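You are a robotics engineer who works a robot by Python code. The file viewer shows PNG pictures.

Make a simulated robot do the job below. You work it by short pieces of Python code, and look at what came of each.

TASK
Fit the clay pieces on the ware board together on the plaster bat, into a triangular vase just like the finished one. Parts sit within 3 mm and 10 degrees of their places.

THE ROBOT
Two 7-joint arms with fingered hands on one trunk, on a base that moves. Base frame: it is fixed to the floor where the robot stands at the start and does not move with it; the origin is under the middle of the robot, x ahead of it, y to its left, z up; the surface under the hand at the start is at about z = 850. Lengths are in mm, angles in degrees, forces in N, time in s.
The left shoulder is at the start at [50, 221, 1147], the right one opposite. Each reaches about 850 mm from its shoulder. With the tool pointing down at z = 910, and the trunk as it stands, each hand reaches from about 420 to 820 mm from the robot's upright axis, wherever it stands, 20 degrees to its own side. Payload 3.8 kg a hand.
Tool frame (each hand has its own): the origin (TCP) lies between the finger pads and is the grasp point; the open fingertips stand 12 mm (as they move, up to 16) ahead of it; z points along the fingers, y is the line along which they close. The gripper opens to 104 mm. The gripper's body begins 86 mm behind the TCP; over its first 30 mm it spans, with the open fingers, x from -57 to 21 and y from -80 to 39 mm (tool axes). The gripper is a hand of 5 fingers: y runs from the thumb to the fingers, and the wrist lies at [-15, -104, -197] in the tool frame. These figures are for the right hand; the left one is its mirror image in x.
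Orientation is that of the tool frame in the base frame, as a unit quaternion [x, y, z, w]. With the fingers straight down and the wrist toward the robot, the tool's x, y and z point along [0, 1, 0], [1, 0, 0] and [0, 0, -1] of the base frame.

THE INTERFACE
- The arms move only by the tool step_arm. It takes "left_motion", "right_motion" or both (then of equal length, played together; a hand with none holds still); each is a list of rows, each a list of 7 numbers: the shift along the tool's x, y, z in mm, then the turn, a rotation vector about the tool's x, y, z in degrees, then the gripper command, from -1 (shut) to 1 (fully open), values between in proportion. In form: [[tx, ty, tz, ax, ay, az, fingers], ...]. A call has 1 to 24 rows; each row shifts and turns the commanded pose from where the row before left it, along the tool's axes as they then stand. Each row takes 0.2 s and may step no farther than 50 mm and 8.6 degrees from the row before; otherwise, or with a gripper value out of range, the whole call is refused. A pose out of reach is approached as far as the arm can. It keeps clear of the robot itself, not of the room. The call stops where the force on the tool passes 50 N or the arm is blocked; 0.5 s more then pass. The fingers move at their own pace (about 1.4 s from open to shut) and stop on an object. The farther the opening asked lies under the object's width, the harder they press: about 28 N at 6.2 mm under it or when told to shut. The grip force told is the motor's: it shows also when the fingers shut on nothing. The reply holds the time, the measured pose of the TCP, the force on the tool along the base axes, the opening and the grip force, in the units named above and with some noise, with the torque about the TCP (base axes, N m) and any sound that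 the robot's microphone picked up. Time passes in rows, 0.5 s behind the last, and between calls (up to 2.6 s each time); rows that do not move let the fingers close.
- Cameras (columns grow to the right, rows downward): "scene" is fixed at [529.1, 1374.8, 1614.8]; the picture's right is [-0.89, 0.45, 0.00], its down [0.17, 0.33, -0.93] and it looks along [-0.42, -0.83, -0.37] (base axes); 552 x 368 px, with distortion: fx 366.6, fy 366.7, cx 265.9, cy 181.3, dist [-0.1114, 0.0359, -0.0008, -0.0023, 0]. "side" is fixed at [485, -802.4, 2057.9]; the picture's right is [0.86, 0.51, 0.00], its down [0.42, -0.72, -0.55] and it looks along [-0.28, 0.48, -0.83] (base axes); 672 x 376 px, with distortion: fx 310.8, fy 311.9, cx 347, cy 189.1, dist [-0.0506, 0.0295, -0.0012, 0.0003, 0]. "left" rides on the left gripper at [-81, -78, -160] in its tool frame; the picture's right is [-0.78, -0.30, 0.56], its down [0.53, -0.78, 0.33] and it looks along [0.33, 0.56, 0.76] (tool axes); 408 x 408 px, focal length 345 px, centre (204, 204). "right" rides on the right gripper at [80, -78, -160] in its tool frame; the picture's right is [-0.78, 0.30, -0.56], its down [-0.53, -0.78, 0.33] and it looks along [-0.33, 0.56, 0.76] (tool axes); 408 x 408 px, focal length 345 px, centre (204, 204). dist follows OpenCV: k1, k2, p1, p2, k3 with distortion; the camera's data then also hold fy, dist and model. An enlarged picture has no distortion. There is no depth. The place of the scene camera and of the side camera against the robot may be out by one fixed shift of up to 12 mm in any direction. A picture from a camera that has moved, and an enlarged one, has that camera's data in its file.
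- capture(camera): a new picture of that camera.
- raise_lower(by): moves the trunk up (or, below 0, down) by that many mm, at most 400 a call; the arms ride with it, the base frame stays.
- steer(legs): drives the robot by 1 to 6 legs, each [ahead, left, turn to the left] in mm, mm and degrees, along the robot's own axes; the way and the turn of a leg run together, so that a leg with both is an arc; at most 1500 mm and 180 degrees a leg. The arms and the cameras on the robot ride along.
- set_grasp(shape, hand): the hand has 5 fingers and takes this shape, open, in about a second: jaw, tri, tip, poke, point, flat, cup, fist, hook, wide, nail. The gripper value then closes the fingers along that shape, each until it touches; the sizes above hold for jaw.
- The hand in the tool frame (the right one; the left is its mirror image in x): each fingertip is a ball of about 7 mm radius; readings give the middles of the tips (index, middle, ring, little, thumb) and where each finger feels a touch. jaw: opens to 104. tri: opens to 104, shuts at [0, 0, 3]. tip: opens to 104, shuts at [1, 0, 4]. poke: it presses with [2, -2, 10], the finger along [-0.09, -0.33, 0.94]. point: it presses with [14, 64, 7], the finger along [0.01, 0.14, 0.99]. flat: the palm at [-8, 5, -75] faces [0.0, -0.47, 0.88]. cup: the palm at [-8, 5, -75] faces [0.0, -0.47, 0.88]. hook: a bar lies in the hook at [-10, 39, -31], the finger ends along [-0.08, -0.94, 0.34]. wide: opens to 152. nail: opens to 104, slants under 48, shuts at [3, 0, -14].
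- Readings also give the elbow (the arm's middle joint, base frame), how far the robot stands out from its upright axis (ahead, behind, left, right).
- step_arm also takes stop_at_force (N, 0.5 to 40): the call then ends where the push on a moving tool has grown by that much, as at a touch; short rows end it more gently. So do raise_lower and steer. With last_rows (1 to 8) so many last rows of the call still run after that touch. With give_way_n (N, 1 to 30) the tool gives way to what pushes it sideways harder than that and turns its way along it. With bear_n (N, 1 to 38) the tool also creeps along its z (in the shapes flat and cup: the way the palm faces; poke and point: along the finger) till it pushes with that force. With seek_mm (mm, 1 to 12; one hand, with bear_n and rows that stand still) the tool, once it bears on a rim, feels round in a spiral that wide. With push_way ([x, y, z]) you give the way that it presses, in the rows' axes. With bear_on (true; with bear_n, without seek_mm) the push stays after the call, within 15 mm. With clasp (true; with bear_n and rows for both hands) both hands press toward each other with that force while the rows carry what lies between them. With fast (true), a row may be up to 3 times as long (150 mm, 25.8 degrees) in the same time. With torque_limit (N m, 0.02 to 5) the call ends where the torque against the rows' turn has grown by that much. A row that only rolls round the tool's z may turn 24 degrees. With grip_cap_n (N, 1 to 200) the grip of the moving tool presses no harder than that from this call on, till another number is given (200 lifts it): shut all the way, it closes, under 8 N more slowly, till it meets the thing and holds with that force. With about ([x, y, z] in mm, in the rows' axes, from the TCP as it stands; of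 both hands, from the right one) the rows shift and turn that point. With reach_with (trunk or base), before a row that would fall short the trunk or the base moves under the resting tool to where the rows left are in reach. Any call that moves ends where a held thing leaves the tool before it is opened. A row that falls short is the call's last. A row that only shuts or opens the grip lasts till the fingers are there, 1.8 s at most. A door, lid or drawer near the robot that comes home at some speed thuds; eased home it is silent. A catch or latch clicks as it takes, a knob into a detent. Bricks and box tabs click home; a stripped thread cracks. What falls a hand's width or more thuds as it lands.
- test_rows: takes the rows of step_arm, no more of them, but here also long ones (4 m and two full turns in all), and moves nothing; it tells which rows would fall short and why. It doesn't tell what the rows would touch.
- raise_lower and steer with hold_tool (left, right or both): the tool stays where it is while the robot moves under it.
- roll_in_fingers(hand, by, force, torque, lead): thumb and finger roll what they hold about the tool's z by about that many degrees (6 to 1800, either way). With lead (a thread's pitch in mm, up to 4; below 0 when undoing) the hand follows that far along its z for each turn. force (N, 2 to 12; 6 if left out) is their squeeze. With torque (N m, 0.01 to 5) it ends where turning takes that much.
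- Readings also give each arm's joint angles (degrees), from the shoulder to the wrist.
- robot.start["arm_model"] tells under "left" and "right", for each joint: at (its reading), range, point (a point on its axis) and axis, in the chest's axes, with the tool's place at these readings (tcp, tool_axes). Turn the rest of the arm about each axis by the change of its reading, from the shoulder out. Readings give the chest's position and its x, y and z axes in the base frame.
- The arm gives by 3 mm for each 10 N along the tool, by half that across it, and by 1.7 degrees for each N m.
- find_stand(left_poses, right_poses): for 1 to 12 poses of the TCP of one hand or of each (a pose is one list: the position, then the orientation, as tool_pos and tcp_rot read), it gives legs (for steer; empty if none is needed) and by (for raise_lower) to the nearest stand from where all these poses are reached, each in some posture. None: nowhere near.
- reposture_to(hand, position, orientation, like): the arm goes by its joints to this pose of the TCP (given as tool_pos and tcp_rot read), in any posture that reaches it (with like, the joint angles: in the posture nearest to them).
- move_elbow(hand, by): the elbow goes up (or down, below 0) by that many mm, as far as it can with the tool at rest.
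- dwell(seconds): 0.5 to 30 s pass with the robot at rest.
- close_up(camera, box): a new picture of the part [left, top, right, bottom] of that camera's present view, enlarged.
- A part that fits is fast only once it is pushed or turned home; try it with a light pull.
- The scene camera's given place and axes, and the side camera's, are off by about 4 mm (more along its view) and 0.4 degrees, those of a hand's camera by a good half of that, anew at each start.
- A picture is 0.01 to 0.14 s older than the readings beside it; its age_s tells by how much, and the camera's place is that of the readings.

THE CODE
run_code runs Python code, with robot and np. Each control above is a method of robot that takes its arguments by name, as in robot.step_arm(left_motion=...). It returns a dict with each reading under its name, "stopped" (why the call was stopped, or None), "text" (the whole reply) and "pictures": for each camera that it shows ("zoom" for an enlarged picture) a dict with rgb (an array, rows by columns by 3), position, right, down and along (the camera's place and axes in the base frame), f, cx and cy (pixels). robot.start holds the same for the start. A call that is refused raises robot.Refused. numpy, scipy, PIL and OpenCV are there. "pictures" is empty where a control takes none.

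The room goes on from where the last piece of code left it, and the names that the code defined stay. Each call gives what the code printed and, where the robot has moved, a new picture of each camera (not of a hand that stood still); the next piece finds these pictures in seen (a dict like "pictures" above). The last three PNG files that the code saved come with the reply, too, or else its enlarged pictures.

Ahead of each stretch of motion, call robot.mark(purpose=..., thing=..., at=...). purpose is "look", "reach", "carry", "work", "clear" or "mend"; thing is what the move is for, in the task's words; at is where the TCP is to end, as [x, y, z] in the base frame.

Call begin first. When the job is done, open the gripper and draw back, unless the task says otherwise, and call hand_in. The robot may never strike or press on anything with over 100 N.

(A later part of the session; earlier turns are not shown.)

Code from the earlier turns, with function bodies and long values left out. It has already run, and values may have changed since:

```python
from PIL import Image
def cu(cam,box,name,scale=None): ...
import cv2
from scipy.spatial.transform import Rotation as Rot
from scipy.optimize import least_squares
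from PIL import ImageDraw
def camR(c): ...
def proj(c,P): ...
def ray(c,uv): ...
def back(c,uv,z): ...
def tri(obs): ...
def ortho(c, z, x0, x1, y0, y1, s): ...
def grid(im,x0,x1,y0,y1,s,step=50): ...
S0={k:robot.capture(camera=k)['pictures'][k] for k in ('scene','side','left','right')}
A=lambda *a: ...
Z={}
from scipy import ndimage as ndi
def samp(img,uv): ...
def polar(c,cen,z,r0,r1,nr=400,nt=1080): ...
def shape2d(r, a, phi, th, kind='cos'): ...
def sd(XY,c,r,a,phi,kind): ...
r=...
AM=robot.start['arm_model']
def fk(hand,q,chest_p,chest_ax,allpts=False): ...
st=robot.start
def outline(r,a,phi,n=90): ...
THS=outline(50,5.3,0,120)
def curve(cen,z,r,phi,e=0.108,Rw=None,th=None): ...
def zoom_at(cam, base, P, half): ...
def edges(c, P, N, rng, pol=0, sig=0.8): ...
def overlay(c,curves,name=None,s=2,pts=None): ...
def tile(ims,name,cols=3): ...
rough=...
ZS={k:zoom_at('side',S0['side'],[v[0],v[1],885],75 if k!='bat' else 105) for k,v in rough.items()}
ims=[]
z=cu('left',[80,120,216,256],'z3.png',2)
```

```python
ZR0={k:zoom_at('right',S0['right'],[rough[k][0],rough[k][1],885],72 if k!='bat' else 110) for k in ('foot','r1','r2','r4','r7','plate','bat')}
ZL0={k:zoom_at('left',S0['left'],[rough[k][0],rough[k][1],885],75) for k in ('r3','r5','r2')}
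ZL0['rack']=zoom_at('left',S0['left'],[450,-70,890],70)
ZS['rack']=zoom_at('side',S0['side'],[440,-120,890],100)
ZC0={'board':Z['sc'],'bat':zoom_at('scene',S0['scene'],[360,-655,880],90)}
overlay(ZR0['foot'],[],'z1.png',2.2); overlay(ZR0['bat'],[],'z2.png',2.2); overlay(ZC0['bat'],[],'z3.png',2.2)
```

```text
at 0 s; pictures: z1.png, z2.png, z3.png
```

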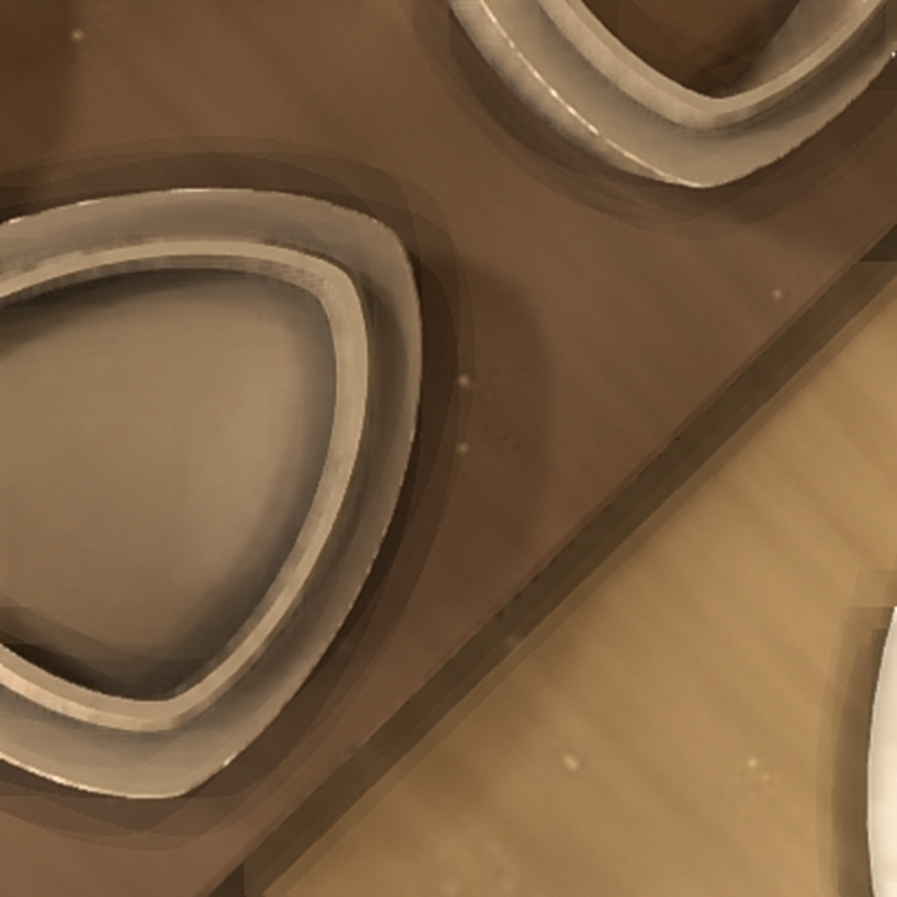

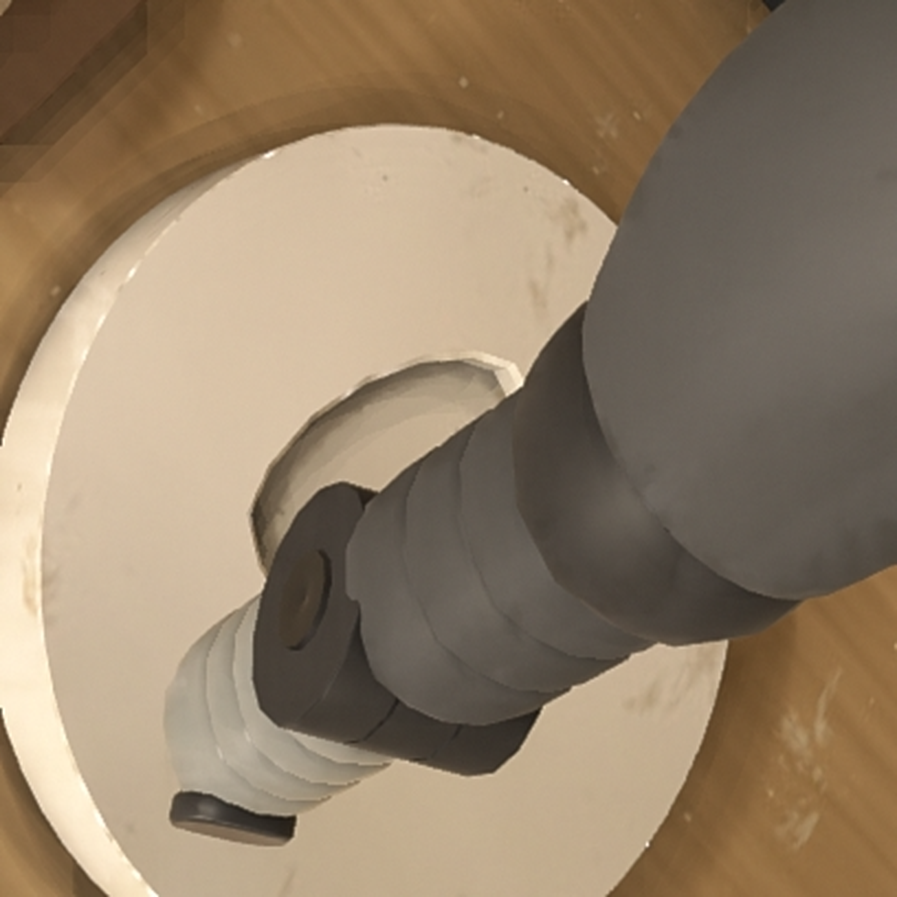

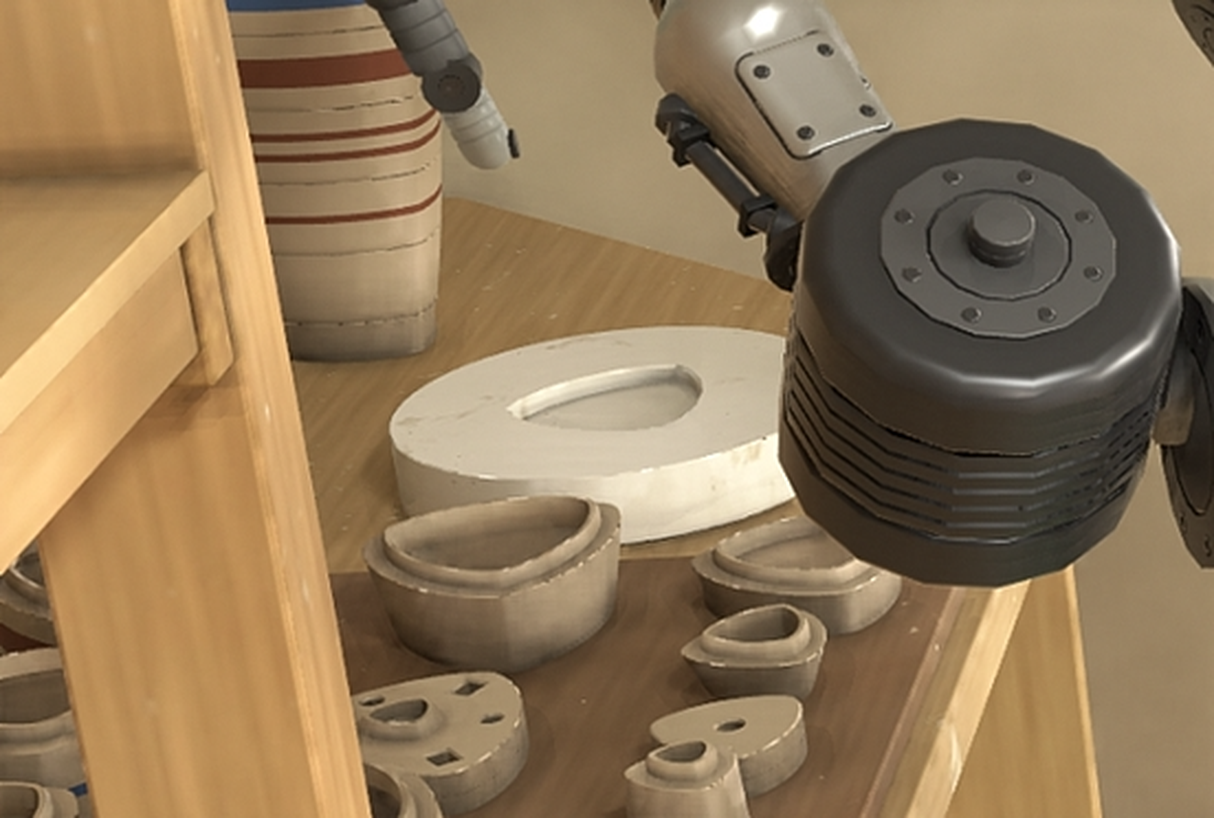

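```python
from scipy.spatial.transform import Slerp
def Rdown(psi,pitch=0,roll=0):
    c,s=np.cos(np.radians(psi)),np.sin(np.radians(psi))
    R=np.array([[-s,c,0],[c,s,0],[0,0,-1.]]).T
    return R@Rot.from_euler('x',pitch,degrees=True).as_matrix()@Rot.from_euler('y',roll,degrees=True).as_matrix()
ST=dict(robot.start); LOG=[]
def upd(r):
    global ST
    ST={k:v for k,v in r.items() if k not in('pictures',)}; LOG.append(ST); return r
def pose(h): return np.array(ST[h+'_tool_pos'],float),Rot.from_quat(ST[h+'_tcp_rot']).as_matrix()
def dense(wps,rad=40,n=600):
    # wps: list of (p,R,g); rounded polyline, returned densely
    P=np.array([w[0] for w in wps],float); Rs=Rot.from_matrix([w[1] for w in wps]); G=np.array([w[2] for w in wps],float)
    ang=np.degrees((Rs[:-1].inv()*Rs[1:]).magnitude()); L=np.maximum(np.maximum(np.linalg.norm(np.diff(P,axis=0),axis=1),ang*5.5),1e-3)
    s=np.r_[0,np.cumsum(L)]; rv=(Rs[0].inv()*Rs).as_rotvec(); X=np.c_[P,rv,G]
    u=np.linspace(0,s[-1],n); Y=np.stack([np.interp(u,s,X[:,k]) for k in range(7)],1)
    rads=np.broadcast_to(rad,(max(len(P)-2,0),))
    for i in range(1,len(P)-1):
        d=min(rads[i-1],L[i-1]/2 if i>1 else L[i-1]*0.9,L[i]/2 if i<len(P)-2 else L[i]*0.9)
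        m=np.abs(u-s[i])<d; t=((u[m]-s[i]+d)/(2*d))[:,None]
        a=X[i]+(X[i-1]-X[i])*d/L[i-1]; b=X[i]+(X[i+1]-X[i])*d/L[i]
        Y[m]=(1-t)**2*a+2*t*(1-t)*X[i]+t*t*b
    return Y,Rs[0]
def plan(wps,vmax=42,rad=40,n=None,ease=(3,3)):
    Y,R0=dense(wps,rad)
    Rr=R0*Rot.from_rotvec(Y[:,3:6])
    ds=np.maximum(np.linalg.norm(np.diff(Y[:,:3],axis=0),axis=1),np.degrees((Rr[:-1].inv()*Rr[1:]).magnitude())*5.6)+1e-9
    s=np.r_[0,np.cumsum(ds)]
    def prof(n):
        k=np.arange(n); return np.minimum(1,np.minimum((k+0.7)/ease[0],(n-k-0.4)/ease[1]))
    if n is None:
        n=1
        while s[-1]*prof(n).max()/prof(n).sum()>vmax: n+=1
    w=prof(n); u=np.r_[0,np.cumsum(w)/w.sum()*s[-1]]
    Q=np.stack([np.interp(u,s,Y[:,k]) for k in range(7)],1)
    Rq=(R0*Rot.from_rotvec(Q[:,3:6])).as_matrix()
    rows=[]
    for i in range(n):
        rows.append(np.r_[Rq[i].T@(Q[i+1,:3]-Q[i,:3]),Rot.from_matrix(Rq[i].T@Rq[i+1]).as_rotvec(degrees=True),np.clip(Q[i+1,6],-1,1)].round(3).tolist())
    return rows,Q[:,:3],Rq
pl,Rl=pose('left'); pr,Rr=pose('right')
RLp=Rdown(-88,-52)
print(RLp, RLp@A(0,0.62,0.785))
Rmid=Slerp([0,1],Rot.from_matrix([Rl,RLp]))(0.4).as_matrix()
rowsL,PL,RqL=plan([(pl,Rl,1),(A(385,-70,1150),Rmid,1),(A(370,220,1040),RLp,1)],rad=80)
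print(len(rowsL)); 
for p,R in zip(PL,RqL): print(p, 'idx',p+R@A(-6,66,3),'little',p+R@A(50,64,-19),'wrist',p+R@A(15,-104,-197))
print(robot.test_rows(left_motion=rowsL)['text'])
```

```text
[[ 1.    0.02  0.03]
 [ 0.03 -0.62 -0.79]
 [ 0.    0.79 -0.62]] [ 0.03 -1.    0.01]
16
[ 491.4  -75.4 1181.4] idx [ 557.4  -81.4 1178.4] little [ 555.4  -25.4 1200.4] wrist [ 387.4  -60.4 1378.4]
[ 486.73  -75.16 1180.02] idx [ 552.59  -82.84 1177.94] little [ 551.72  -26.54 1199.24] wrist [ 380.7   -55.16 1375.49]
[ 475.4   -74.59 1176.68] idx [ 540.7   -86.26 1176.88] little [ 542.63  -29.39 1196.53] wrist [ 365.03  -42.32 1368.06]
[ 457.4   -73.67 1171.37] idx [ 521.18  -91.46 1175.4 ] little [ 527.71  -34.13 1192.57] wrist [ 341.96  -21.74 1355.29]
[ 437.4   -72.66 1165.46] idx [ 498.6   -96.8  1173.97] little [ 510.39  -39.62 1188.64] wrist [ 319.01    1.12 1339.79]
[ 417.65  -71.16 1159.45] idx [ 475.38 -101.1  1172.58] little [ 492.5   -44.76 1185.08] wrist [ 299.17   24.1  1322.98]
[ 401.49  -62.65 1151.88] idx [ 454.91  -97.73 1169.7 ] little [ 477.35  -42.9  1180.37] wrist [ 285.8    53.35 1303.57]
[ 389.99  -45.06 1142.28] idx [ 438.33  -84.53 1164.79] little [ 465.99  -31.86 1174.01] wrist [ 279.91   90.59 1281.31]
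[ 383.15  -18.4  1130.65] idx [ 425.74  -61.43 1157.77] little [ 458.41  -11.53 1165.95] wrist [ 281.4   135.49 1256.41]
[ 380.53   16.49 1117.19] idx [ 416.79  -29.22 1148.76] little [ 454.19   17.34 1156.31] wrist [ 289.69  186.88 1229.29]
[ 378.65   52.83 1103.41] idx [ 408.1     5.36 1139.18] little [ 449.88   48.07 1146.54] wrist [ 301.13  237.71 1201.69]
[ 376.77   89.17 1089.62] idx [ 399.07   40.9  1129.29] little [ 444.78   79.33 1136.89] wrist [ 314.74  286.29 1174.18]
[ 374.89  125.51 1075.84] idx [ 389.8    77.41 1119.02] little [ 438.94  111.18 1127.31] wrist [ 330.26  332.39 1146.97]
[ 373.01  161.85 1062.06] idx [ 380.42  114.89 1108.32] little [ 432.43  143.71 1117.7 ] wrist [ 347.39  375.86 1120.32]
[ 371.38  193.35 1050.11] idx [ 372.3   148.14 1098.65] little [ 426.31  172.5  1109.31] wrist [ 363.29  411.31 1097.82]
[ 370.38  212.73 1042.76] idx [ 367.35  168.95 1092.51] little [ 422.34  190.52 1104.1 ] wrist [ 373.46  432.08 1084.32]
[ 370.  220. 1040.] idx [ 365.5   176.82 1090.16] little [ 420.82  197.33 1102.13] wrist [ 377.34  439.66 1079.33]
every row is in reach
left fingertips at the last pose, as now bent (base frame): [[365.0, 182.0, 1084.0], [382.0, 181.0, 1084.0], [399.0, 184.0, 1087.0], [413.0, 201.0, 1096.0], [368.0, 255.0, 992.0]]
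at 0 s; pictures: scene, side
```

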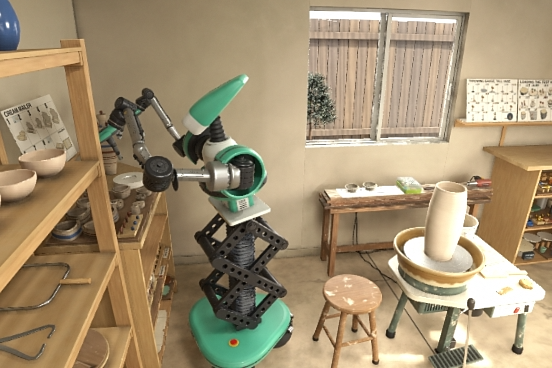

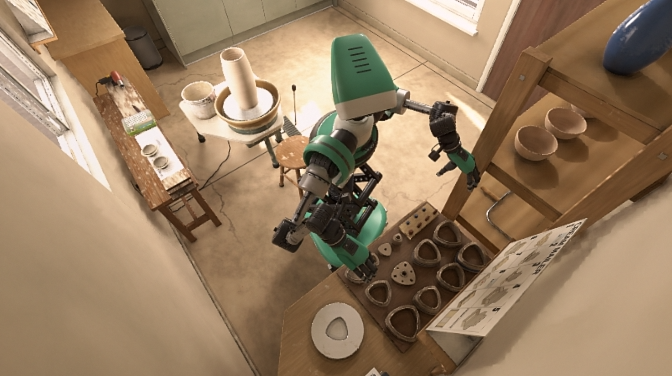

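```python
def ik(hand,P,R,q0,cp,ca,w=0.02):
    rg=np.array(AM[hand]['range'])
    def f(q):
        p,r=fk(hand,q,cp,ca)
        return np.r_[p-P,Rot.from_matrix(R.T@r).as_rotvec(degrees=True)*5,w*(q-rg.mean(1))/(rg[:,1]-rg[:,0])*100*np.array([1,1,1,1,1,4,1])]
    s=least_squares(f,np.clip(q0,rg[:,0]+.1,rg[:,1]-.1),bounds=(rg[:,0],rg[:,1]))
    return s.x,np.linalg.norm(s.fun[:6])
cp0=np.array(st['chest position']); ca0=st['chest axes']; q0=np.array(st['right_joint angles'])
tests={'foot':((317,-434,878),-27),'r5':((685,-152,890),-20),'r3':((563,-112,890),-9),'r4':((550,-516,890),-36),'ear':((480,-30,895),-20),'bat0':((359,-655,890),-13),'bat4':((359,-655,1100),-13),'bat8':((359,-655,1200),-13),'top':((359,-655,1290),-13),'stud':((359,-655,1200),-73),'ear+47':((359,-655,1200),47)}
for dz in (0,100,200):
    print('trunk',dz)
    for k,(P,psi) in tests.items():
        q,e=ik('right',A(*P),Rdown(psi),q0,cp0+A(0,0,dz),ca0)
        print('  ',k,q.round(0),round(e,1),'elbow',fk('right',q,cp0+A(0,0,dz),ca0,True)[2][3].round(0))
```

```text
trunk 0
   foot [-66.  50.  62. 143.  45. -63.  50.] 0.0 elbow [-106. -461. 1090.]
   r5 [ 122.   11. -147.   70.   93.  -41.   81.] 0.0 elbow [ 324. -262. 1245.]
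   r3 [ 136.   18. -147.  105.   71.  -41.  103.] 0.0 elbow [ 289. -296. 1301.]
   r4 [ 136.   73. -147.   90.   66.  -49.   65.] 0.0 elbow [ 146. -494. 1192.]
   ear [ 149.   -8. -147.  113.   89.  -41.  127.] 0.0 elbow [ 252. -164. 1354.]
   bat0 [-66.  66.  71.  91.  90. -50. -12.] 0.0 elbow [ -39. -497. 1113.]
   bat4 [-66.  74. 104.  86.  88. -82.  -8.] 0.0 elbow [  -2. -509. 1141.]
   bat8 [   9.   88.   51.   73.   76. -102.  -11.] 0.0 elbow [  68. -513. 1160.]
   top [ 14. 141. -29.  53. 161. -76. -32.] 0.0 elbow [  52. -415. 1368.]
   stud [ 19. 147. -30.  85. 117. -63.  53.] 0.0 elbow [  31. -392. 1386.]
   ear+47 [ -25.  123.    8.   13.  164. -115.  -90.] 5.4 elbow [ 162. -464. 1267.]
trunk 100
   foot [-66.  56.  42. 134.  25. -50.  63.] 0.0 elbow [ -83. -474. 1188.]
   r5 [ 109.    9. -147.   62.   83.  -37.   89.] 0.0 elbow [ 341. -250. 1277.]
   r3 [ 120.   16. -147.   98.   55.  -41.  115.] 0.0 elbow [ 324. -287. 1331.]
   r4 [ 119.   66. -147.   84.   58.  -35.   79.] 0.0 elbow [ 185. -479. 1273.]
   ear [ 127.   -5. -147.  107.   68.  -50.  139.] 0.0 elbow [ 315. -178. 1368.]
   bat0 [-66.  71.  53.  85.  97. -32. -17.] 0.0 elbow [ -16. -504. 1211.]
   bat4 [-66.  67.  89.  92.  90. -67.  -9.] 0.0 elbow [ -32. -501. 1224.]
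   bat8 [-66.  74. 104.  86.  88. -82.  -8.] 0.0 elbow [  -2. -509. 1241.]
   top [  -7.   86.   67.   75.   76. -101.  -10.] 0.0 elbow [  64. -513. 1254.]
   stud [ -66.   79.  101.   97.   56. -100.   58.] 0.0 elbow [  25. -512. 1247.]
   ear+47 [ 125.   84.  -85.   44.  108. -109.  -77.] 0.0 elbow [ 101. -508. 1277.]
trunk 200
   foot [-49.  60.  15. 119.   8. -42.  74.] 0.0 elbow [ -52. -476. 1249.]
   r5 [  91.    4. -147.   43.   82.  -32.   87.] 0.0 elbow [ 337. -223. 1288.]
   r3 [ 103.   13. -147.   85.   43.  -40.  122.] 0.0 elbow [ 339. -270. 1350.]
   r4 [  85.   62. -119.   70.   47.  -31.   84.] 0.0 elbow [ 203. -465. 1297.]
   ear [  4. -23. -17.  94. -45. -66.  37.] 0.0 elbow [  60.  -98. 1082.]
   bat0 [-35.  77.   8.  71. 117. -19. -34.] 0.0 elbow [  29. -505. 1282.]
   bat4 [-66.  65.  73.  92.  90. -51. -11.] 0.0 elbow [ -39. -497. 1314.]
   bat8 [-66.  67.  89.  92.  90. -67.  -9.] 0.0 elbow [ -32. -501. 1324.]
   top [-66.  73. 103.  87.  89. -81.  -8.] 0.0 elbow [  -6. -508. 1339.]
   stud [-66.  73.  86. 103.  54. -87.  66.] 0.0 elbow [  -4. -508. 1331.]
   ear+47 [-23.  86.  48.  54. 115. -97. -81.] 0.0 elbow [  69. -513. 1341.]
at 0 s; pictures: none, as the robot has not moved
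```

```python
rowsL,PL,RqL=plan([(pl,Rl,1),(A(362,-75,1140),Rmid,1),(A(370,220,985),RLp,1)],rad=70)
print(len(rowsL))
rowsR,PR,RqR=plan([(pr,Rr,0.45),(A(319,-435,990),Rdown(-27),0.45)],n=len(rowsL))
print(robot.test_rows(left_motion=rowsL,right_motion=rowsR)['text'])
rows2,_,_=plan([(pr,Rr,1),(A(319,-435,990),Rdown(-27),1),(A(319,-435,878),Rdown(-27),1)])
print(robot.test_rows(right_motion=rows2)['text'])
```

```text
16
left hand would fall short: row 8, 9, 10, 11, 12, 13, 14, 15, 16 (row 8: joint 4 at its end (1 is at the shoulder); short by 5.0 mm and 1.0 degrees; another posture of the arm reaches the last pose; with reach_with the robot looks for a place from which the rows are in reach)
left fingertips at the last pose, as now bent (base frame): [[365.0, 182.0, 1028.0], [382.0, 181.0, 1029.0], [399.0, 184.0, 1032.0], [413.0, 201.0, 1041.0], [368.0, 255.0, 937.0]]
right fingertips at the last pose, as now bent (base frame): [[372.0, -455.0, 987.0], [365.0, -471.0, 986.0], [357.0, -486.0, 990.0], [349.0, -498.0, 1009.0], [265.0, -407.0, 988.0]]
right hand would fall short: row 7 (row 7: joint 4 at its end (1 is at the shoulder); short by 20.0 mm and 1.0 degrees; another posture of the arm reaches the last pose; with reach_with the robot looks for a place from which the rows are in reach)
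right fingertips at the last pose, as now bent (base frame): [[372.0, -455.0, 875.0], [365.0, -471.0, 874.0], [357.0, -486.0, 878.0], [349.0, -499.0, 897.0], [265.0, -408.0, 876.0]]
at 0 s; pictures: scene, side
```

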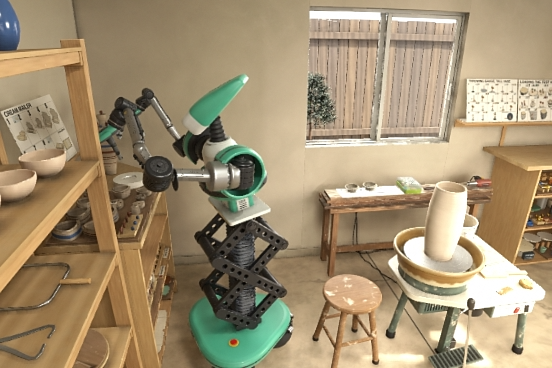

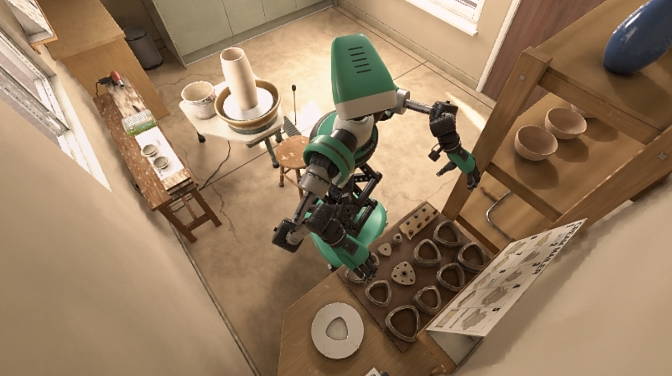

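```python
ok=False
for via,end in (((378,-72,1148),(378,220,1005)),((385,-70,1150),(380,220,1020)),((385,-70,1150),(370,220,1040))):
    rowsL,PL,RqL=plan([(pl,Rl,1),(A(*via),Rmid,1),(A(*end),RLp,1)],rad=75)
    t=robot.test_rows(left_motion=rowsL)['text']; print(via,end,t[:120])
    if t.startswith('every row'): ok=True; break
assert ok
rowsR,PR,RqR=plan([(pr,Rr,1),(A(319,-435,990),Rdown(-27),0.45)],n=len(rowsL))
robot.mark(purpose='reach',thing='foot piece of the vase (left hand goes clear of the ware board)',at=[319,-435,990])
r=upd(robot.set_grasp(shape='wide',hand='right')); print(r['right_gripper_width'],r['right_fingertips'])
r=upd(robot.step_arm(left_motion=rowsL,right_motion=rowsR)); print(r['text'])
r=upd(robot.raise_lower(by=130,hold_tool='right')); print(r['text'])
```

```text
(378, -72, 1148) (378, 220, 1005) left hand would fall short: row 10 (row 10: joint 4 at its end (1 is at the shoulder); short by 41.0 mm and 7.0 degrees;
(385, -70, 1150) (380, 220, 1020) every row is in reach
left fingertips at the last pose, as now bent (base frame): [[375.0, 182.0, 1063.0], [392.0, 181.0
149.4 [[6.4, 83.3, -12.8], [-11.0, 79.5, -11.4], [-27.9, 78.5, -12.7], [-45.2, 74.8, -34.0], [1.8, -82.4, -13.8]]
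clock: 6.0
left_tool_pos: [379.3, 219.8, 1019.2]
left_tcp_rot: [0.899, 0.017, 0.007, 0.438]
left_force: [0.6, 0.0, -0.6]
left_ft_torque: [0.01, 0.01, 0.01]
left_gripper_width: 103.7
left_finger_force: 0.0
left_shape: jaw
left_fingertips: [[-6.0, 58.0, 3.1], [11.3, 58.9, 3.6], [28.3, 59.8, -0.2], [42.4, 57.3, -19.2], [-0.1, -58.9, 2.5]]
left_joint angles: [4.5, 53.2, 12.9, 108.5, 142.4, -80.9, -71.9]
left_elbow: [68.4, 460.0, 975.0]
right_tool_pos: [318.6, -435.8, 990.1]
right_tcp_rot: [0.852, 0.524, -0.003, -0.001]
right_force: [0.1, -0.2, 0.7]
right_ft_torque: [-0.01, -0.01, -0.03]
right_gripper_width: 110.6
right_finger_force: 0.1
right_shape: wide
right_fingertips: [[5.9, 61.7, 0.7], [-10.9, 61.6, 1.8], [-27.0, 62.8, -2.4], [-43.1, 60.1, -20.9], [0.0, -62.0, -0.5]]
right_joint angles: [-25.6, 46.9, 61.4, 143.9, 56.1, -99.2, 33.8]
right_elbow: [-35.1, -452.0, 989.0]
left joints allow a turn about the tool's z of: [120.0, -240.0]
right joints allow a turn about the tool's z of: [0.0, -150.0]
trunk travel left (down, up): [-225.0, 231.0]
robot x, y, heading: [1.0, -0.1, -0.0]
stands out: [440.0, 317.0, 529.0, 521.0]
chest position: [10.5, 1.1, 1153.7]
chest axes: [[0.99, 0.0, -0.141], [0.0, 1.0, 0.0001], [0.141, -0.0001, 0.99]]
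clock: 6.5
left_tool_pos: [379.0, 221.1, 1020.6]
left_tcp_rot: [0.899, 0.017, 0.007, 0.438]
left_force: [0.3, 0.3, 0.6]
left_ft_torque: [-0.01, 0.0, -0.03]
left_gripper_width: 103.7
left_finger_force: 0.1
left_shape: jaw
left_fingertips: [[-6.0, 58.0, 3.1], [11.3, 58.9, 3.6], [28.3, 59.8, -0.2], [42.4, 57.3, -19.2], [-0.1, -58.9, 2.5]]
left_joint angles: [4.1, 53.2, 13.2, 108.8, 142.3, -80.9, -71.9]
left_elbow: [68.0, 456.3, 976.1]
right_tool_pos: [318.6, -435.7, 990.1]
right_tcp_rot: [0.852, 0.524, -0.003, -0.001]
right_force: [0.0, 0.0, -0.7]
right_ft_torque: [-0.01, 0.0, 0.01]
right_gripper_width: 110.7
right_finger_force: 0.0
right_shape: wide
right_fingertips: [[5.9, 61.7, 0.7], [-10.9, 61.6, 1.8], [-27.0, 62.8, -2.4], [-43.1, 60.1, -20.9], [0.7, -63.1, 0.0]]
right_joint angles: [-25.6, 46.9, 61.4, 143.9, 56.1, -99.2, 33.8]
right_elbow: [-35.1, -452.0, 989.0]
right hand out of reach, approached as far as the arm can: row 1
trunk travel left (down, up): [-225.0, 231.0]
robot x, y, heading: [1.0, -0.1, -0.0]
stands out: [439.0, 317.0, 529.0, 521.0]
chest position: [10.6, 1.2, 1153.7]
chest axes: [[0.99, 0.0, -0.1411], [0.0, 1.0, 0.0], [0.1411, 0.0, 0.99]]
at 6 s; pictures: scene, right, left, side
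```

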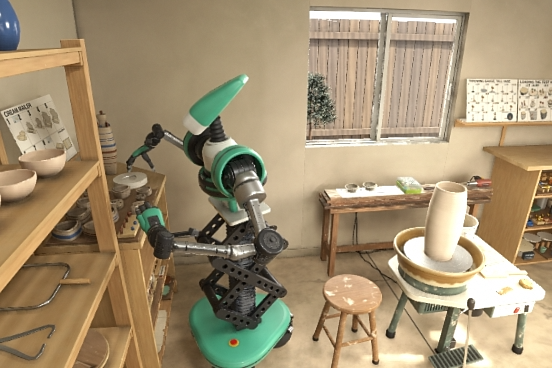

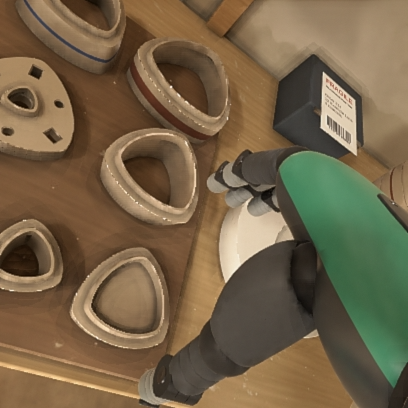

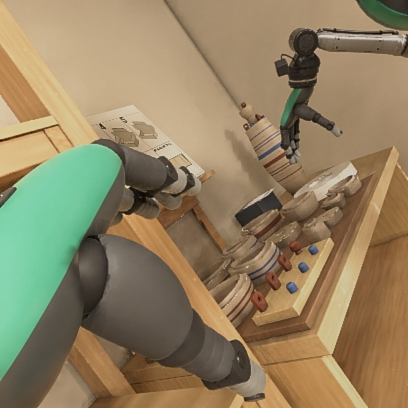

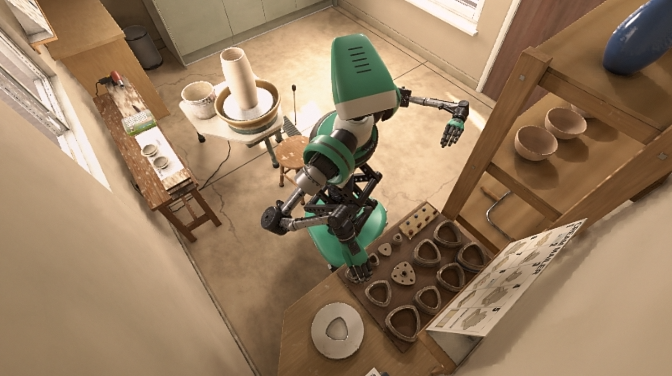

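```python
def upright(c,P,half_w,half_h,s):
    # view rotated so that z is up, centred on P; s px per mm
    P=np.asarray(P,float); a=P-c['position']; a/=np.linalg.norm(a)
    r=np.cross(a,[0,0,1.]); r/=np.linalg.norm(r); d=np.cross(a,r)
    U,V=np.meshgrid((np.arange(int(2*half_w*s))+.5)/s-half_w,(np.arange(int(2*half_h*s))+.5)/s-half_h)
    uv=proj(c,P+U[...,None]*r+V[...,None]*d).astype(np.float32)-0.5
    dist=np.linalg.norm(P-c['position'])
    return dict(rgb=cv2.remap(c['rgb'],uv[...,0],uv[...,1],cv2.INTER_CUBIC),position=c['position'],right=r,down=d,along=a,f=dist*s,cx=half_w*s,cy=half_h*s)
S1=dict(seen)
ZL1={}
ims=[]
for k,zc in (('top',1180),('mid',1050),('low',920)):
    ZL1[k]=zoom_at('left',S1['left'],[455,-885,zc],105)
    ims.append(Image.fromarray(upright(ZL1[k],[455,-885,zc],75,85,3)['rgb']))
tile(ims,'z1.png')
ZC1={k:zoom_at('scene',S1['scene'],[455,-885,zc],90) for k,zc in (('top',1150),('low',950))}
overlay(ZC1['top'],[],'z2.png',2)
```

```text
at 6 s; pictures: z1.png, z2.png
```

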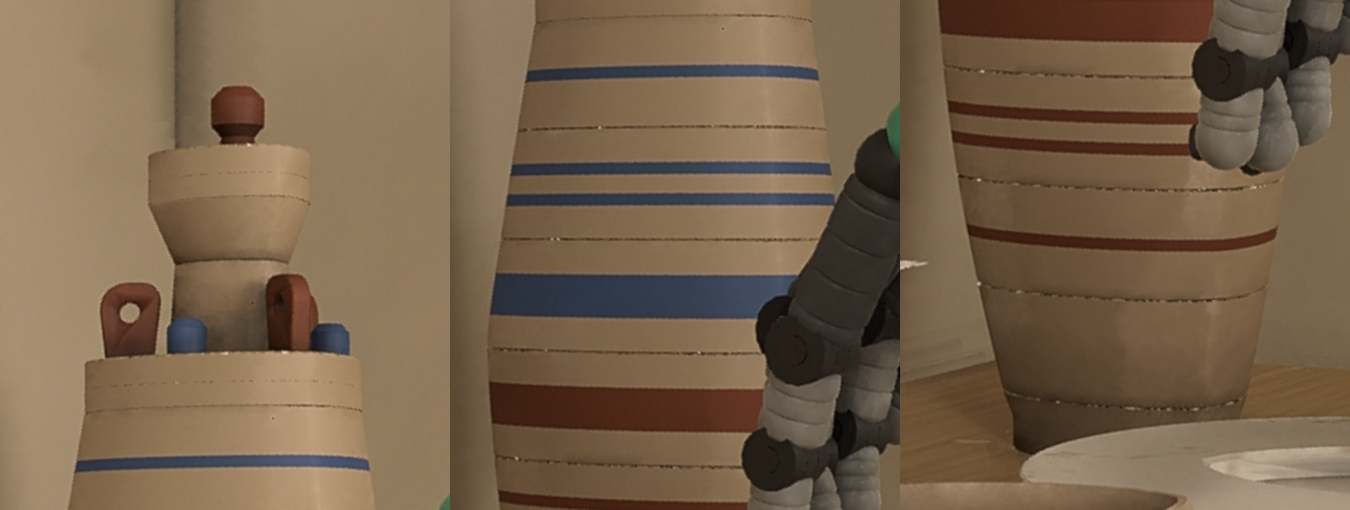

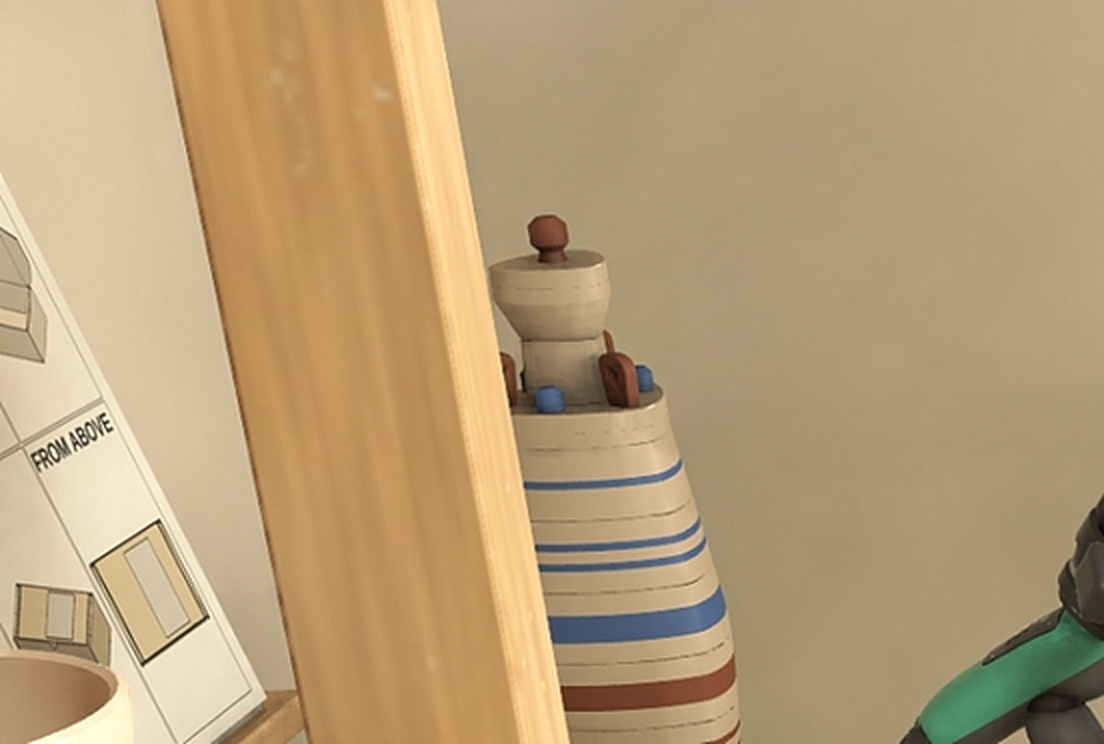

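```python
ZR1={k:zoom_at('right',S1['right'],[rough[k][0],rough[k][1],885],h) for k,h in (('foot',58),('r1',65),('r4',75),('r7',70),('plate',60),('cup',40))}
ZL1['bat']=zoom_at('left',S1['left'],[359,-655,880],105)
ZL1['foot']=zoom_at('left',S1['left'],[345,-420,880],70)
ZL1['r1']=zoom_at('left',S1['left'],[427,-466,880],70)
ZL1['neck']=zoom_at('left',S1['left'],[375,-270,880],50)
ZL1['rack']=zoom_at('left',S1['left'],[455,-100,890],65)
ZL1['hand']=zoom_at('left',S1['left'],[319,-435,1020],80)
tile([overlay(ZR1['foot'],[],s=1.6),overlay(ZR1['cup'],[],s=1.6)],'z1.png')
tile([Image.fromarray(upright(ZL1['foot'],[345,-420,880],75,45,4.5)['rgb']),Image.fromarray(upright(ZL1['hand'],[319,-435,1020],75,45,4.5)['rgb']),Image.fromarray(upright(ZL1['neck'],[375,-270,880],60,36,5.6)['rgb']),Image.fromarray(upright(ZL1['rack'],[455,-100,890],60,36,5.6)['rgb'])],'z2.png',2)
```

```text
at 6 s; pictures: z1.png, z2.png
```

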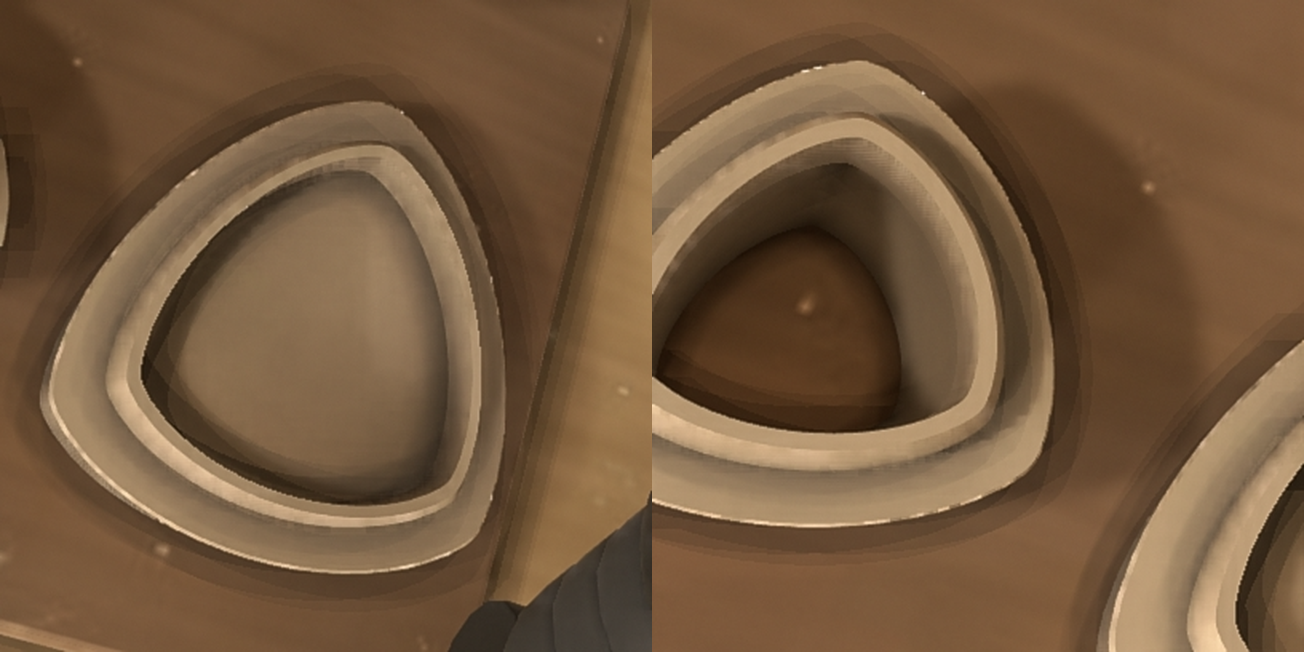

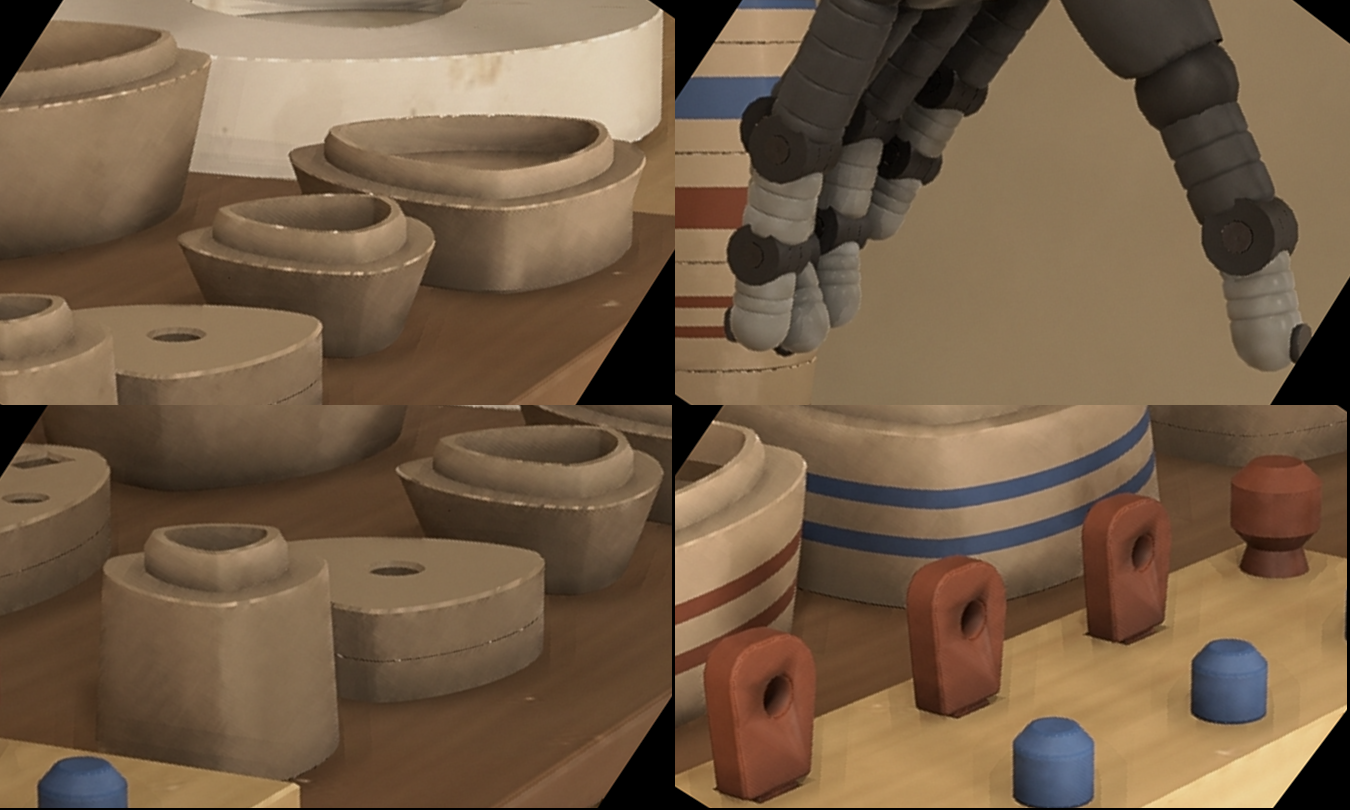

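```python
CAL={k:np.zeros(6) for k in('right','left','side','scene')}
def corr(c,x):
    R=camR(c); R2=Rot.from_rotvec(np.radians(x[3:])).as_matrix().T@R
    d=dict(c); d['position']=c['position']+x[:3]@R; d['right'],d['down'],d['along']=R2; return d
def C(name,c): return corr(c,CAL[name])
# part: x,y,phi,ztop,rtop
PT=dict(foot=[318,-434,-27,880,42],r1=[426.8,-466.5,-33.6,897,47.6],r2=[639,-275,-31,897,53],r3=[562,-113,-9,897,57],r4=[552,-517,-36,897,59],r5=[685,-153,-20,897,54],r6=[518,-233,-8,897,49],r7=[595,-395,-29,897,44],plate=[476,-353,-14,880,44],neck=[389,-235,-28,892,18.5],cup=[343,-364,-20,882,26],lid=[367,-300,-29,879,26])
PT={k:np.array(v,float) for k,v in PT.items()}
def fit1(c,p,rngs=(5,3,1.5,0.8),pol=-1,free=(0,1,2,4),e=0.108,mask=None):
    p=p.copy()
    for rng in rngs:
        P,N=curve(p[:2],p[3],p[4],p[2],e); uv,n,w=edges(c,P,N,rng,pol)
        ok=w>0.03
        if mask is not None: ok&=mask(P,N)
        sc=np.linalg.norm(P.mean(0)-c['position'])/c['f']
        def f(x):
            q=p.copy(); q[list(free)]=x
            return ((proj(c,curve(q[:2],q[3],q[4],q[2],e)[0])-uv)*n).sum(1)[ok]*sc
        s=least_squares(f,p[list(free)],loss='cauchy',f_scale=max(rng/6,0.12)); p[list(free)]=s.x
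    return p,float(np.median(np.abs(s.fun))),int((np.abs(s.fun)<0.3).sum())
ZS['foot']=zoom_at('side',S1['side'],[318,-434,885],75); ZS['cup']=zoom_at('side',S1['side'],[343,-364,885],75)
ims=[]
for nm,D in (('R0',ZR0),('R1',ZR1),('L0',ZL0),('S',ZS)):
    for k,c in D.items():
        if k in PT:
            p0=PT[k].copy()
            if nm=='S' and k in('foot','r1'): p0[:2]+=[2,-5]
            if nm!='S' and k not in('foot','r1'): p0[:2]+=[-2,4]
            p,m,n=fit1(c,p0); print(nm,k,p,round(m,2),n)
            if nm!='S': ims.append(overlay(c,[curve(p[:2],p[3],p[4],p[2])[0]],s=0.68))
tile(ims,'z1.png',5)
```

```text
R0 foot [ 317.63 -435.75  -32.35  880.     40.4 ] 0.42 16
R0 r1 [ 426.73 -466.45  -33.51  897.     47.7 ] 0.05 112
R0 r2 [ 635.15 -270.23  -30.38  897.     50.63] 0.31 42
R0 r4 [ 549.22 -512.08  -35.98  897.     59.56] 0.04 79
R0 r7 [ 592.12 -393.39  -30.01  897.     45.47] 0.07 66
R0 plate [ 472.63 -350.83  -13.71  880.     45.16] 0.04 80
R1 foot [ 314.92 -434.54  -27.7   880.     40.13] 0.2 42
R1 r1 [ 423.49 -463.1   -33.61  897.     47.18] 0.04 116
R1 r4 [ 546.1  -513.55  -45.15  897.     58.8 ] 0.24 32
R1 r7 [ 588.02 -395.59  -17.14  897.     37.86] 0.29 23
R1 plate [ 468.74 -348.28  -13.82  880.     44.6 ] 0.05 73
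R1 cup [ 342.4  -361.52   -6.    882.     26.07] 0.02 86
L0 r3 [ 560.84 -106.72  -17.87  897.     57.83] 0.2 57
L0 r5 [ 681.77 -149.91  -17.11  897.     55.18] 0.26 47
L0 r2 [ 637.45 -267.85  -20.21  897.     51.54] 0.2 30
S foot [ 321.42 -437.63  -20.97  880.     40.05] 0.33 26
S r1 [ 429.04 -472.35  -33.76  897.     48.52] 0.12 100
S r2 [ 640.79 -277.68  -30.23  897.     54.47] 0.13 97
S r3 [ 562.08 -116.15  -16.82  897.     56.13] 0.21 61
S r4 [ 553.92 -519.62  -35.08  897.     61.43] 0.15 77
S r5 [ 685.83 -152.28  -16.69  897.     52.25] 0.26 50
S r6 [ 520.16 -233.99   -5.95  897.     51.63] 0.07 75
S r7 [ 596.68 -398.85  -30.69  897.     46.73] 0.14 76
S plate [ 476.6  -355.13  -13.94  880.     45.8 ] 0.12 107
S neck [ 391.79 -235.88  -20.16  892.     18.91] 0.09 110
S cup [ 346.21 -368.16   -6.12  882.     26.93] 0.06 74
S lid [ 368.71 -300.57  -29.74  879.     26.84] 0.05 118
at 6 s; pictures: z1.png
```

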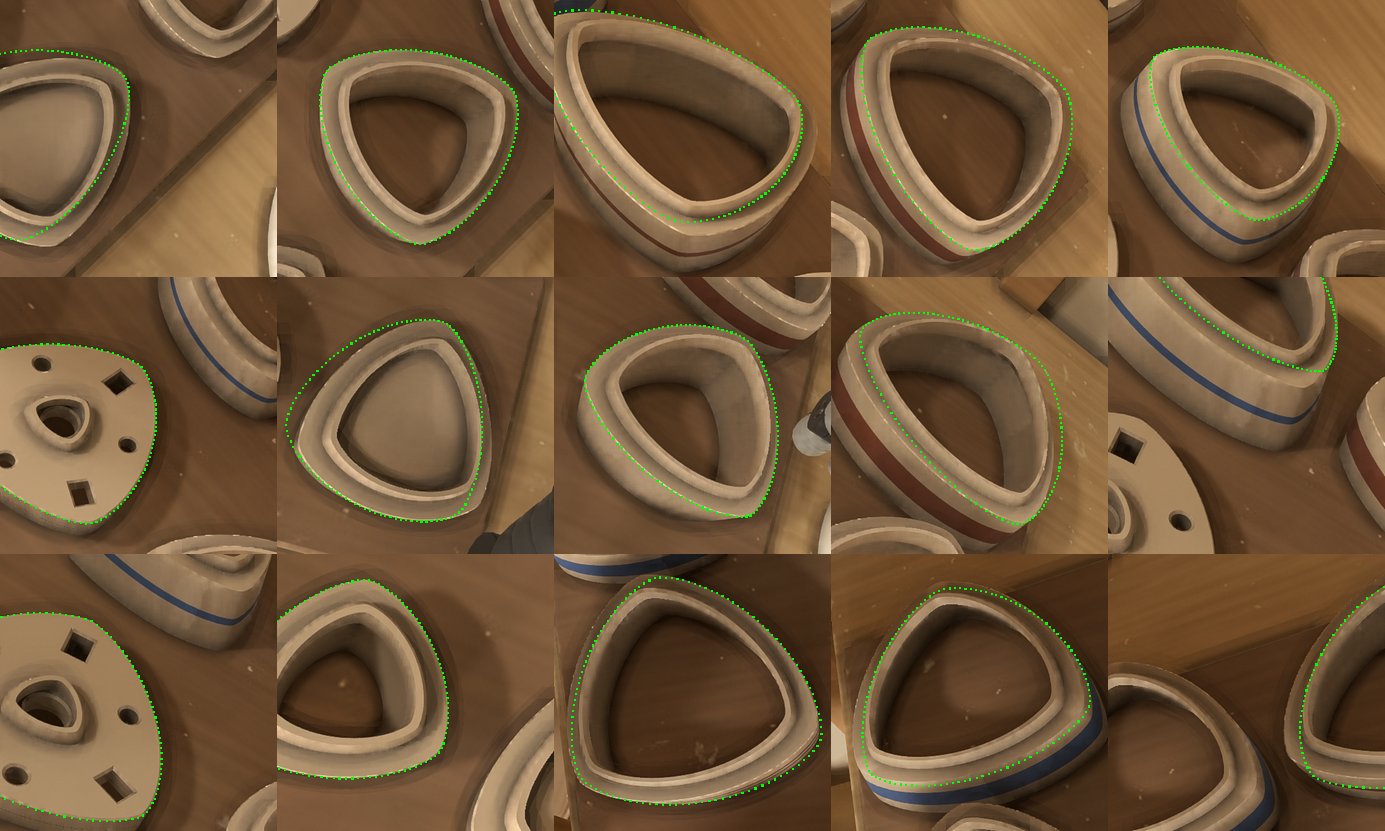

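```python
def coarse(c,p,dxy=8,dphi=12,dr=3,s=2.0,pol=-1,e=0.108,mask=None):
    x,y,phi,z,r=p; h=r*1.12+dr+dxy+4
    im=ortho(c,z,x-h,x+h,y-h,y+h,s*2).astype(float); valid=ndi.binary_erosion(im.sum(2)>0,iterations=6)
    g=np.log(im@np.array([0.15,0.3,0.55])+12)
    gx=-ndi.gaussian_filter(g,1.6,order=(1,0))*s*2*valid; gy=-ndi.gaussian_filter(g,1.6,order=(0,1))*s*2*valid
    D=np.arange(-int(dxy*s),int(dxy*s)+1)*2; best=(-1e9,None)
    for ph in np.arange(phi-dphi,phi+dphi+.1,max(1.0,50/r)):
        for rr in np.arange(r-dr,r+dr+.01,0.5):
            P,N=curve((x,y),z,rr,ph,e,th=THS[::2])
            if mask is not None: m=mask(P,N); P,N=P[m],N[m]
            i=np.round((x+h-P[:,0])*s*2-0.5).astype(int); j=np.round((y+h-P[:,1])*s*2-0.5).astype(int)
            I=i[:,None,None]+D[None,:,None]; J=j[:,None,None]+D[None,None,:]
            v=gx[I,J]*N[:,0,None,None]+gy[I,J]*N[:,1,None,None]
            v=np.abs(v) if pol==0 else v*pol
            sc=np.tanh(np.maximum(v,-0.02)/0.15).mean(0); k=np.unravel_index(sc.argmax(),sc.shape)
            if sc[k]>best[0]: best=(sc[k],np.array([x-D[k[0]]/s/2,y-D[k[1]]/s/2,ph,z,rr]))
    return best[1]
PT.update(foot=A(320,-438,-23,873,42),r1=A(429,-467.5,-33.6,890,48.4),r2=A(641,-272,-30,890,54.3),r3=A(563,-110,-15,890,58.3),r4=A(554,-514,-36,890,60.5),r5=A(688,-150,-22,890,55.5),r6=A(520,-230,-6,890,51.5),r7=A(597,-394,-30,890,46.3),plate=A(476,-350,-14,872,45.8),neck=A(391,-231,-20,884,18.9),cup=A(345,-363,-6,874,26.8),lid=A(368,-296,-30,871,26.8))
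ims=[];F1={}
for nm,D in (('R0',ZR0),('R1',ZR1),('L0',ZL0),('S',ZS)):
    for k,c in D.items():
        if k in PT:
            p=coarse(c,PT[k],dr=2.5,dphi=10)
            p,m,n=fit1(c,p,(1.2,0.8)); print(nm,k,p,round(m,2),n); F1[nm,k]=p
            if nm!='S': ims.append(overlay(c,[curve(p[:2],p[3],p[4],p[2])[0]],s=0.68))
tile(ims,'z1.png',5)
```

```text
R0 foot [ 316.08 -441.59  -19.8   873.     41.19] 0.04 75
R0 r1 [ 429.53 -467.35  -33.51  890.     48.49] 0.06 112
R0 r2 [ 641.56 -272.43  -29.96  890.     54.57] 0.07 81
R0 r4 [ 550.   -512.    -40.23  890.     61.73] 0.26 55
R0 r7 [ 596.94 -392.98  -28.86  890.     46.81] 0.1 68
R0 plate [ 476.55 -349.7   -13.74  872.     45.99] 0.04 78
R1 foot [ 313.89 -441.4   -19.92  873.     41.2 ] 0.04 117
R1 r1 [ 427.35 -466.9   -33.61  890.     48.5 ] 0.04 116
R1 r4 [ 552.04 -513.27  -36.23  890.     60.56] 0.05 79
R1 r7 [ 601.78 -391.36  -29.37  890.     41.48] 0.18 30
R1 plate [ 474.22 -348.91  -13.82  872.     45.94] 0.05 73
R1 cup [ 344.13 -362.56   -5.99  874.     26.86] 0.02 86
L0 r3 [ 565.88 -104.42  -14.79  890.     59.72] 0.12 88
L0 r5 [ 689.81 -148.02  -19.6   890.     57.82] 0.12 74
L0 r2 [ 647.01 -272.88  -28.31  890.     49.06] 0.09 40
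S foot [ 313.55 -445.62  -22.25  873.     39.64] 0.15 43
S r1 [ 428.71 -470.36  -33.77  890.     48.82] 0.12 99
S r2 [ 641.73 -274.52  -30.22  890.     54.8 ] 0.14 97
S r3 [ 564.45 -109.32  -14.2   890.     58.8 ] 0.11 84
S r4 [ 554.31 -517.92  -35.09  890.     61.79] 0.15 75
S r5 [ 682.37 -149.11  -24.75  890.     52.6 ] 0.27 56
S r6 [ 520.37 -230.56   -5.95  890.     51.94] 0.08 75
S r7 [ 597.37 -396.41  -30.65  890.     46.99] 0.15 74
S plate [ 476.54 -352.09  -13.94  872.     46.11] 0.12 107
S neck [ 391.15 -231.99  -20.18  884.     19.04] 0.08 110
S cup [ 345.27 -365.2    -6.13  874.     27.12] 0.06 74
S lid [ 367.92 -297.17  -29.74  871.     27.03] 0.05 118
at 6 s; pictures: z1.png
```

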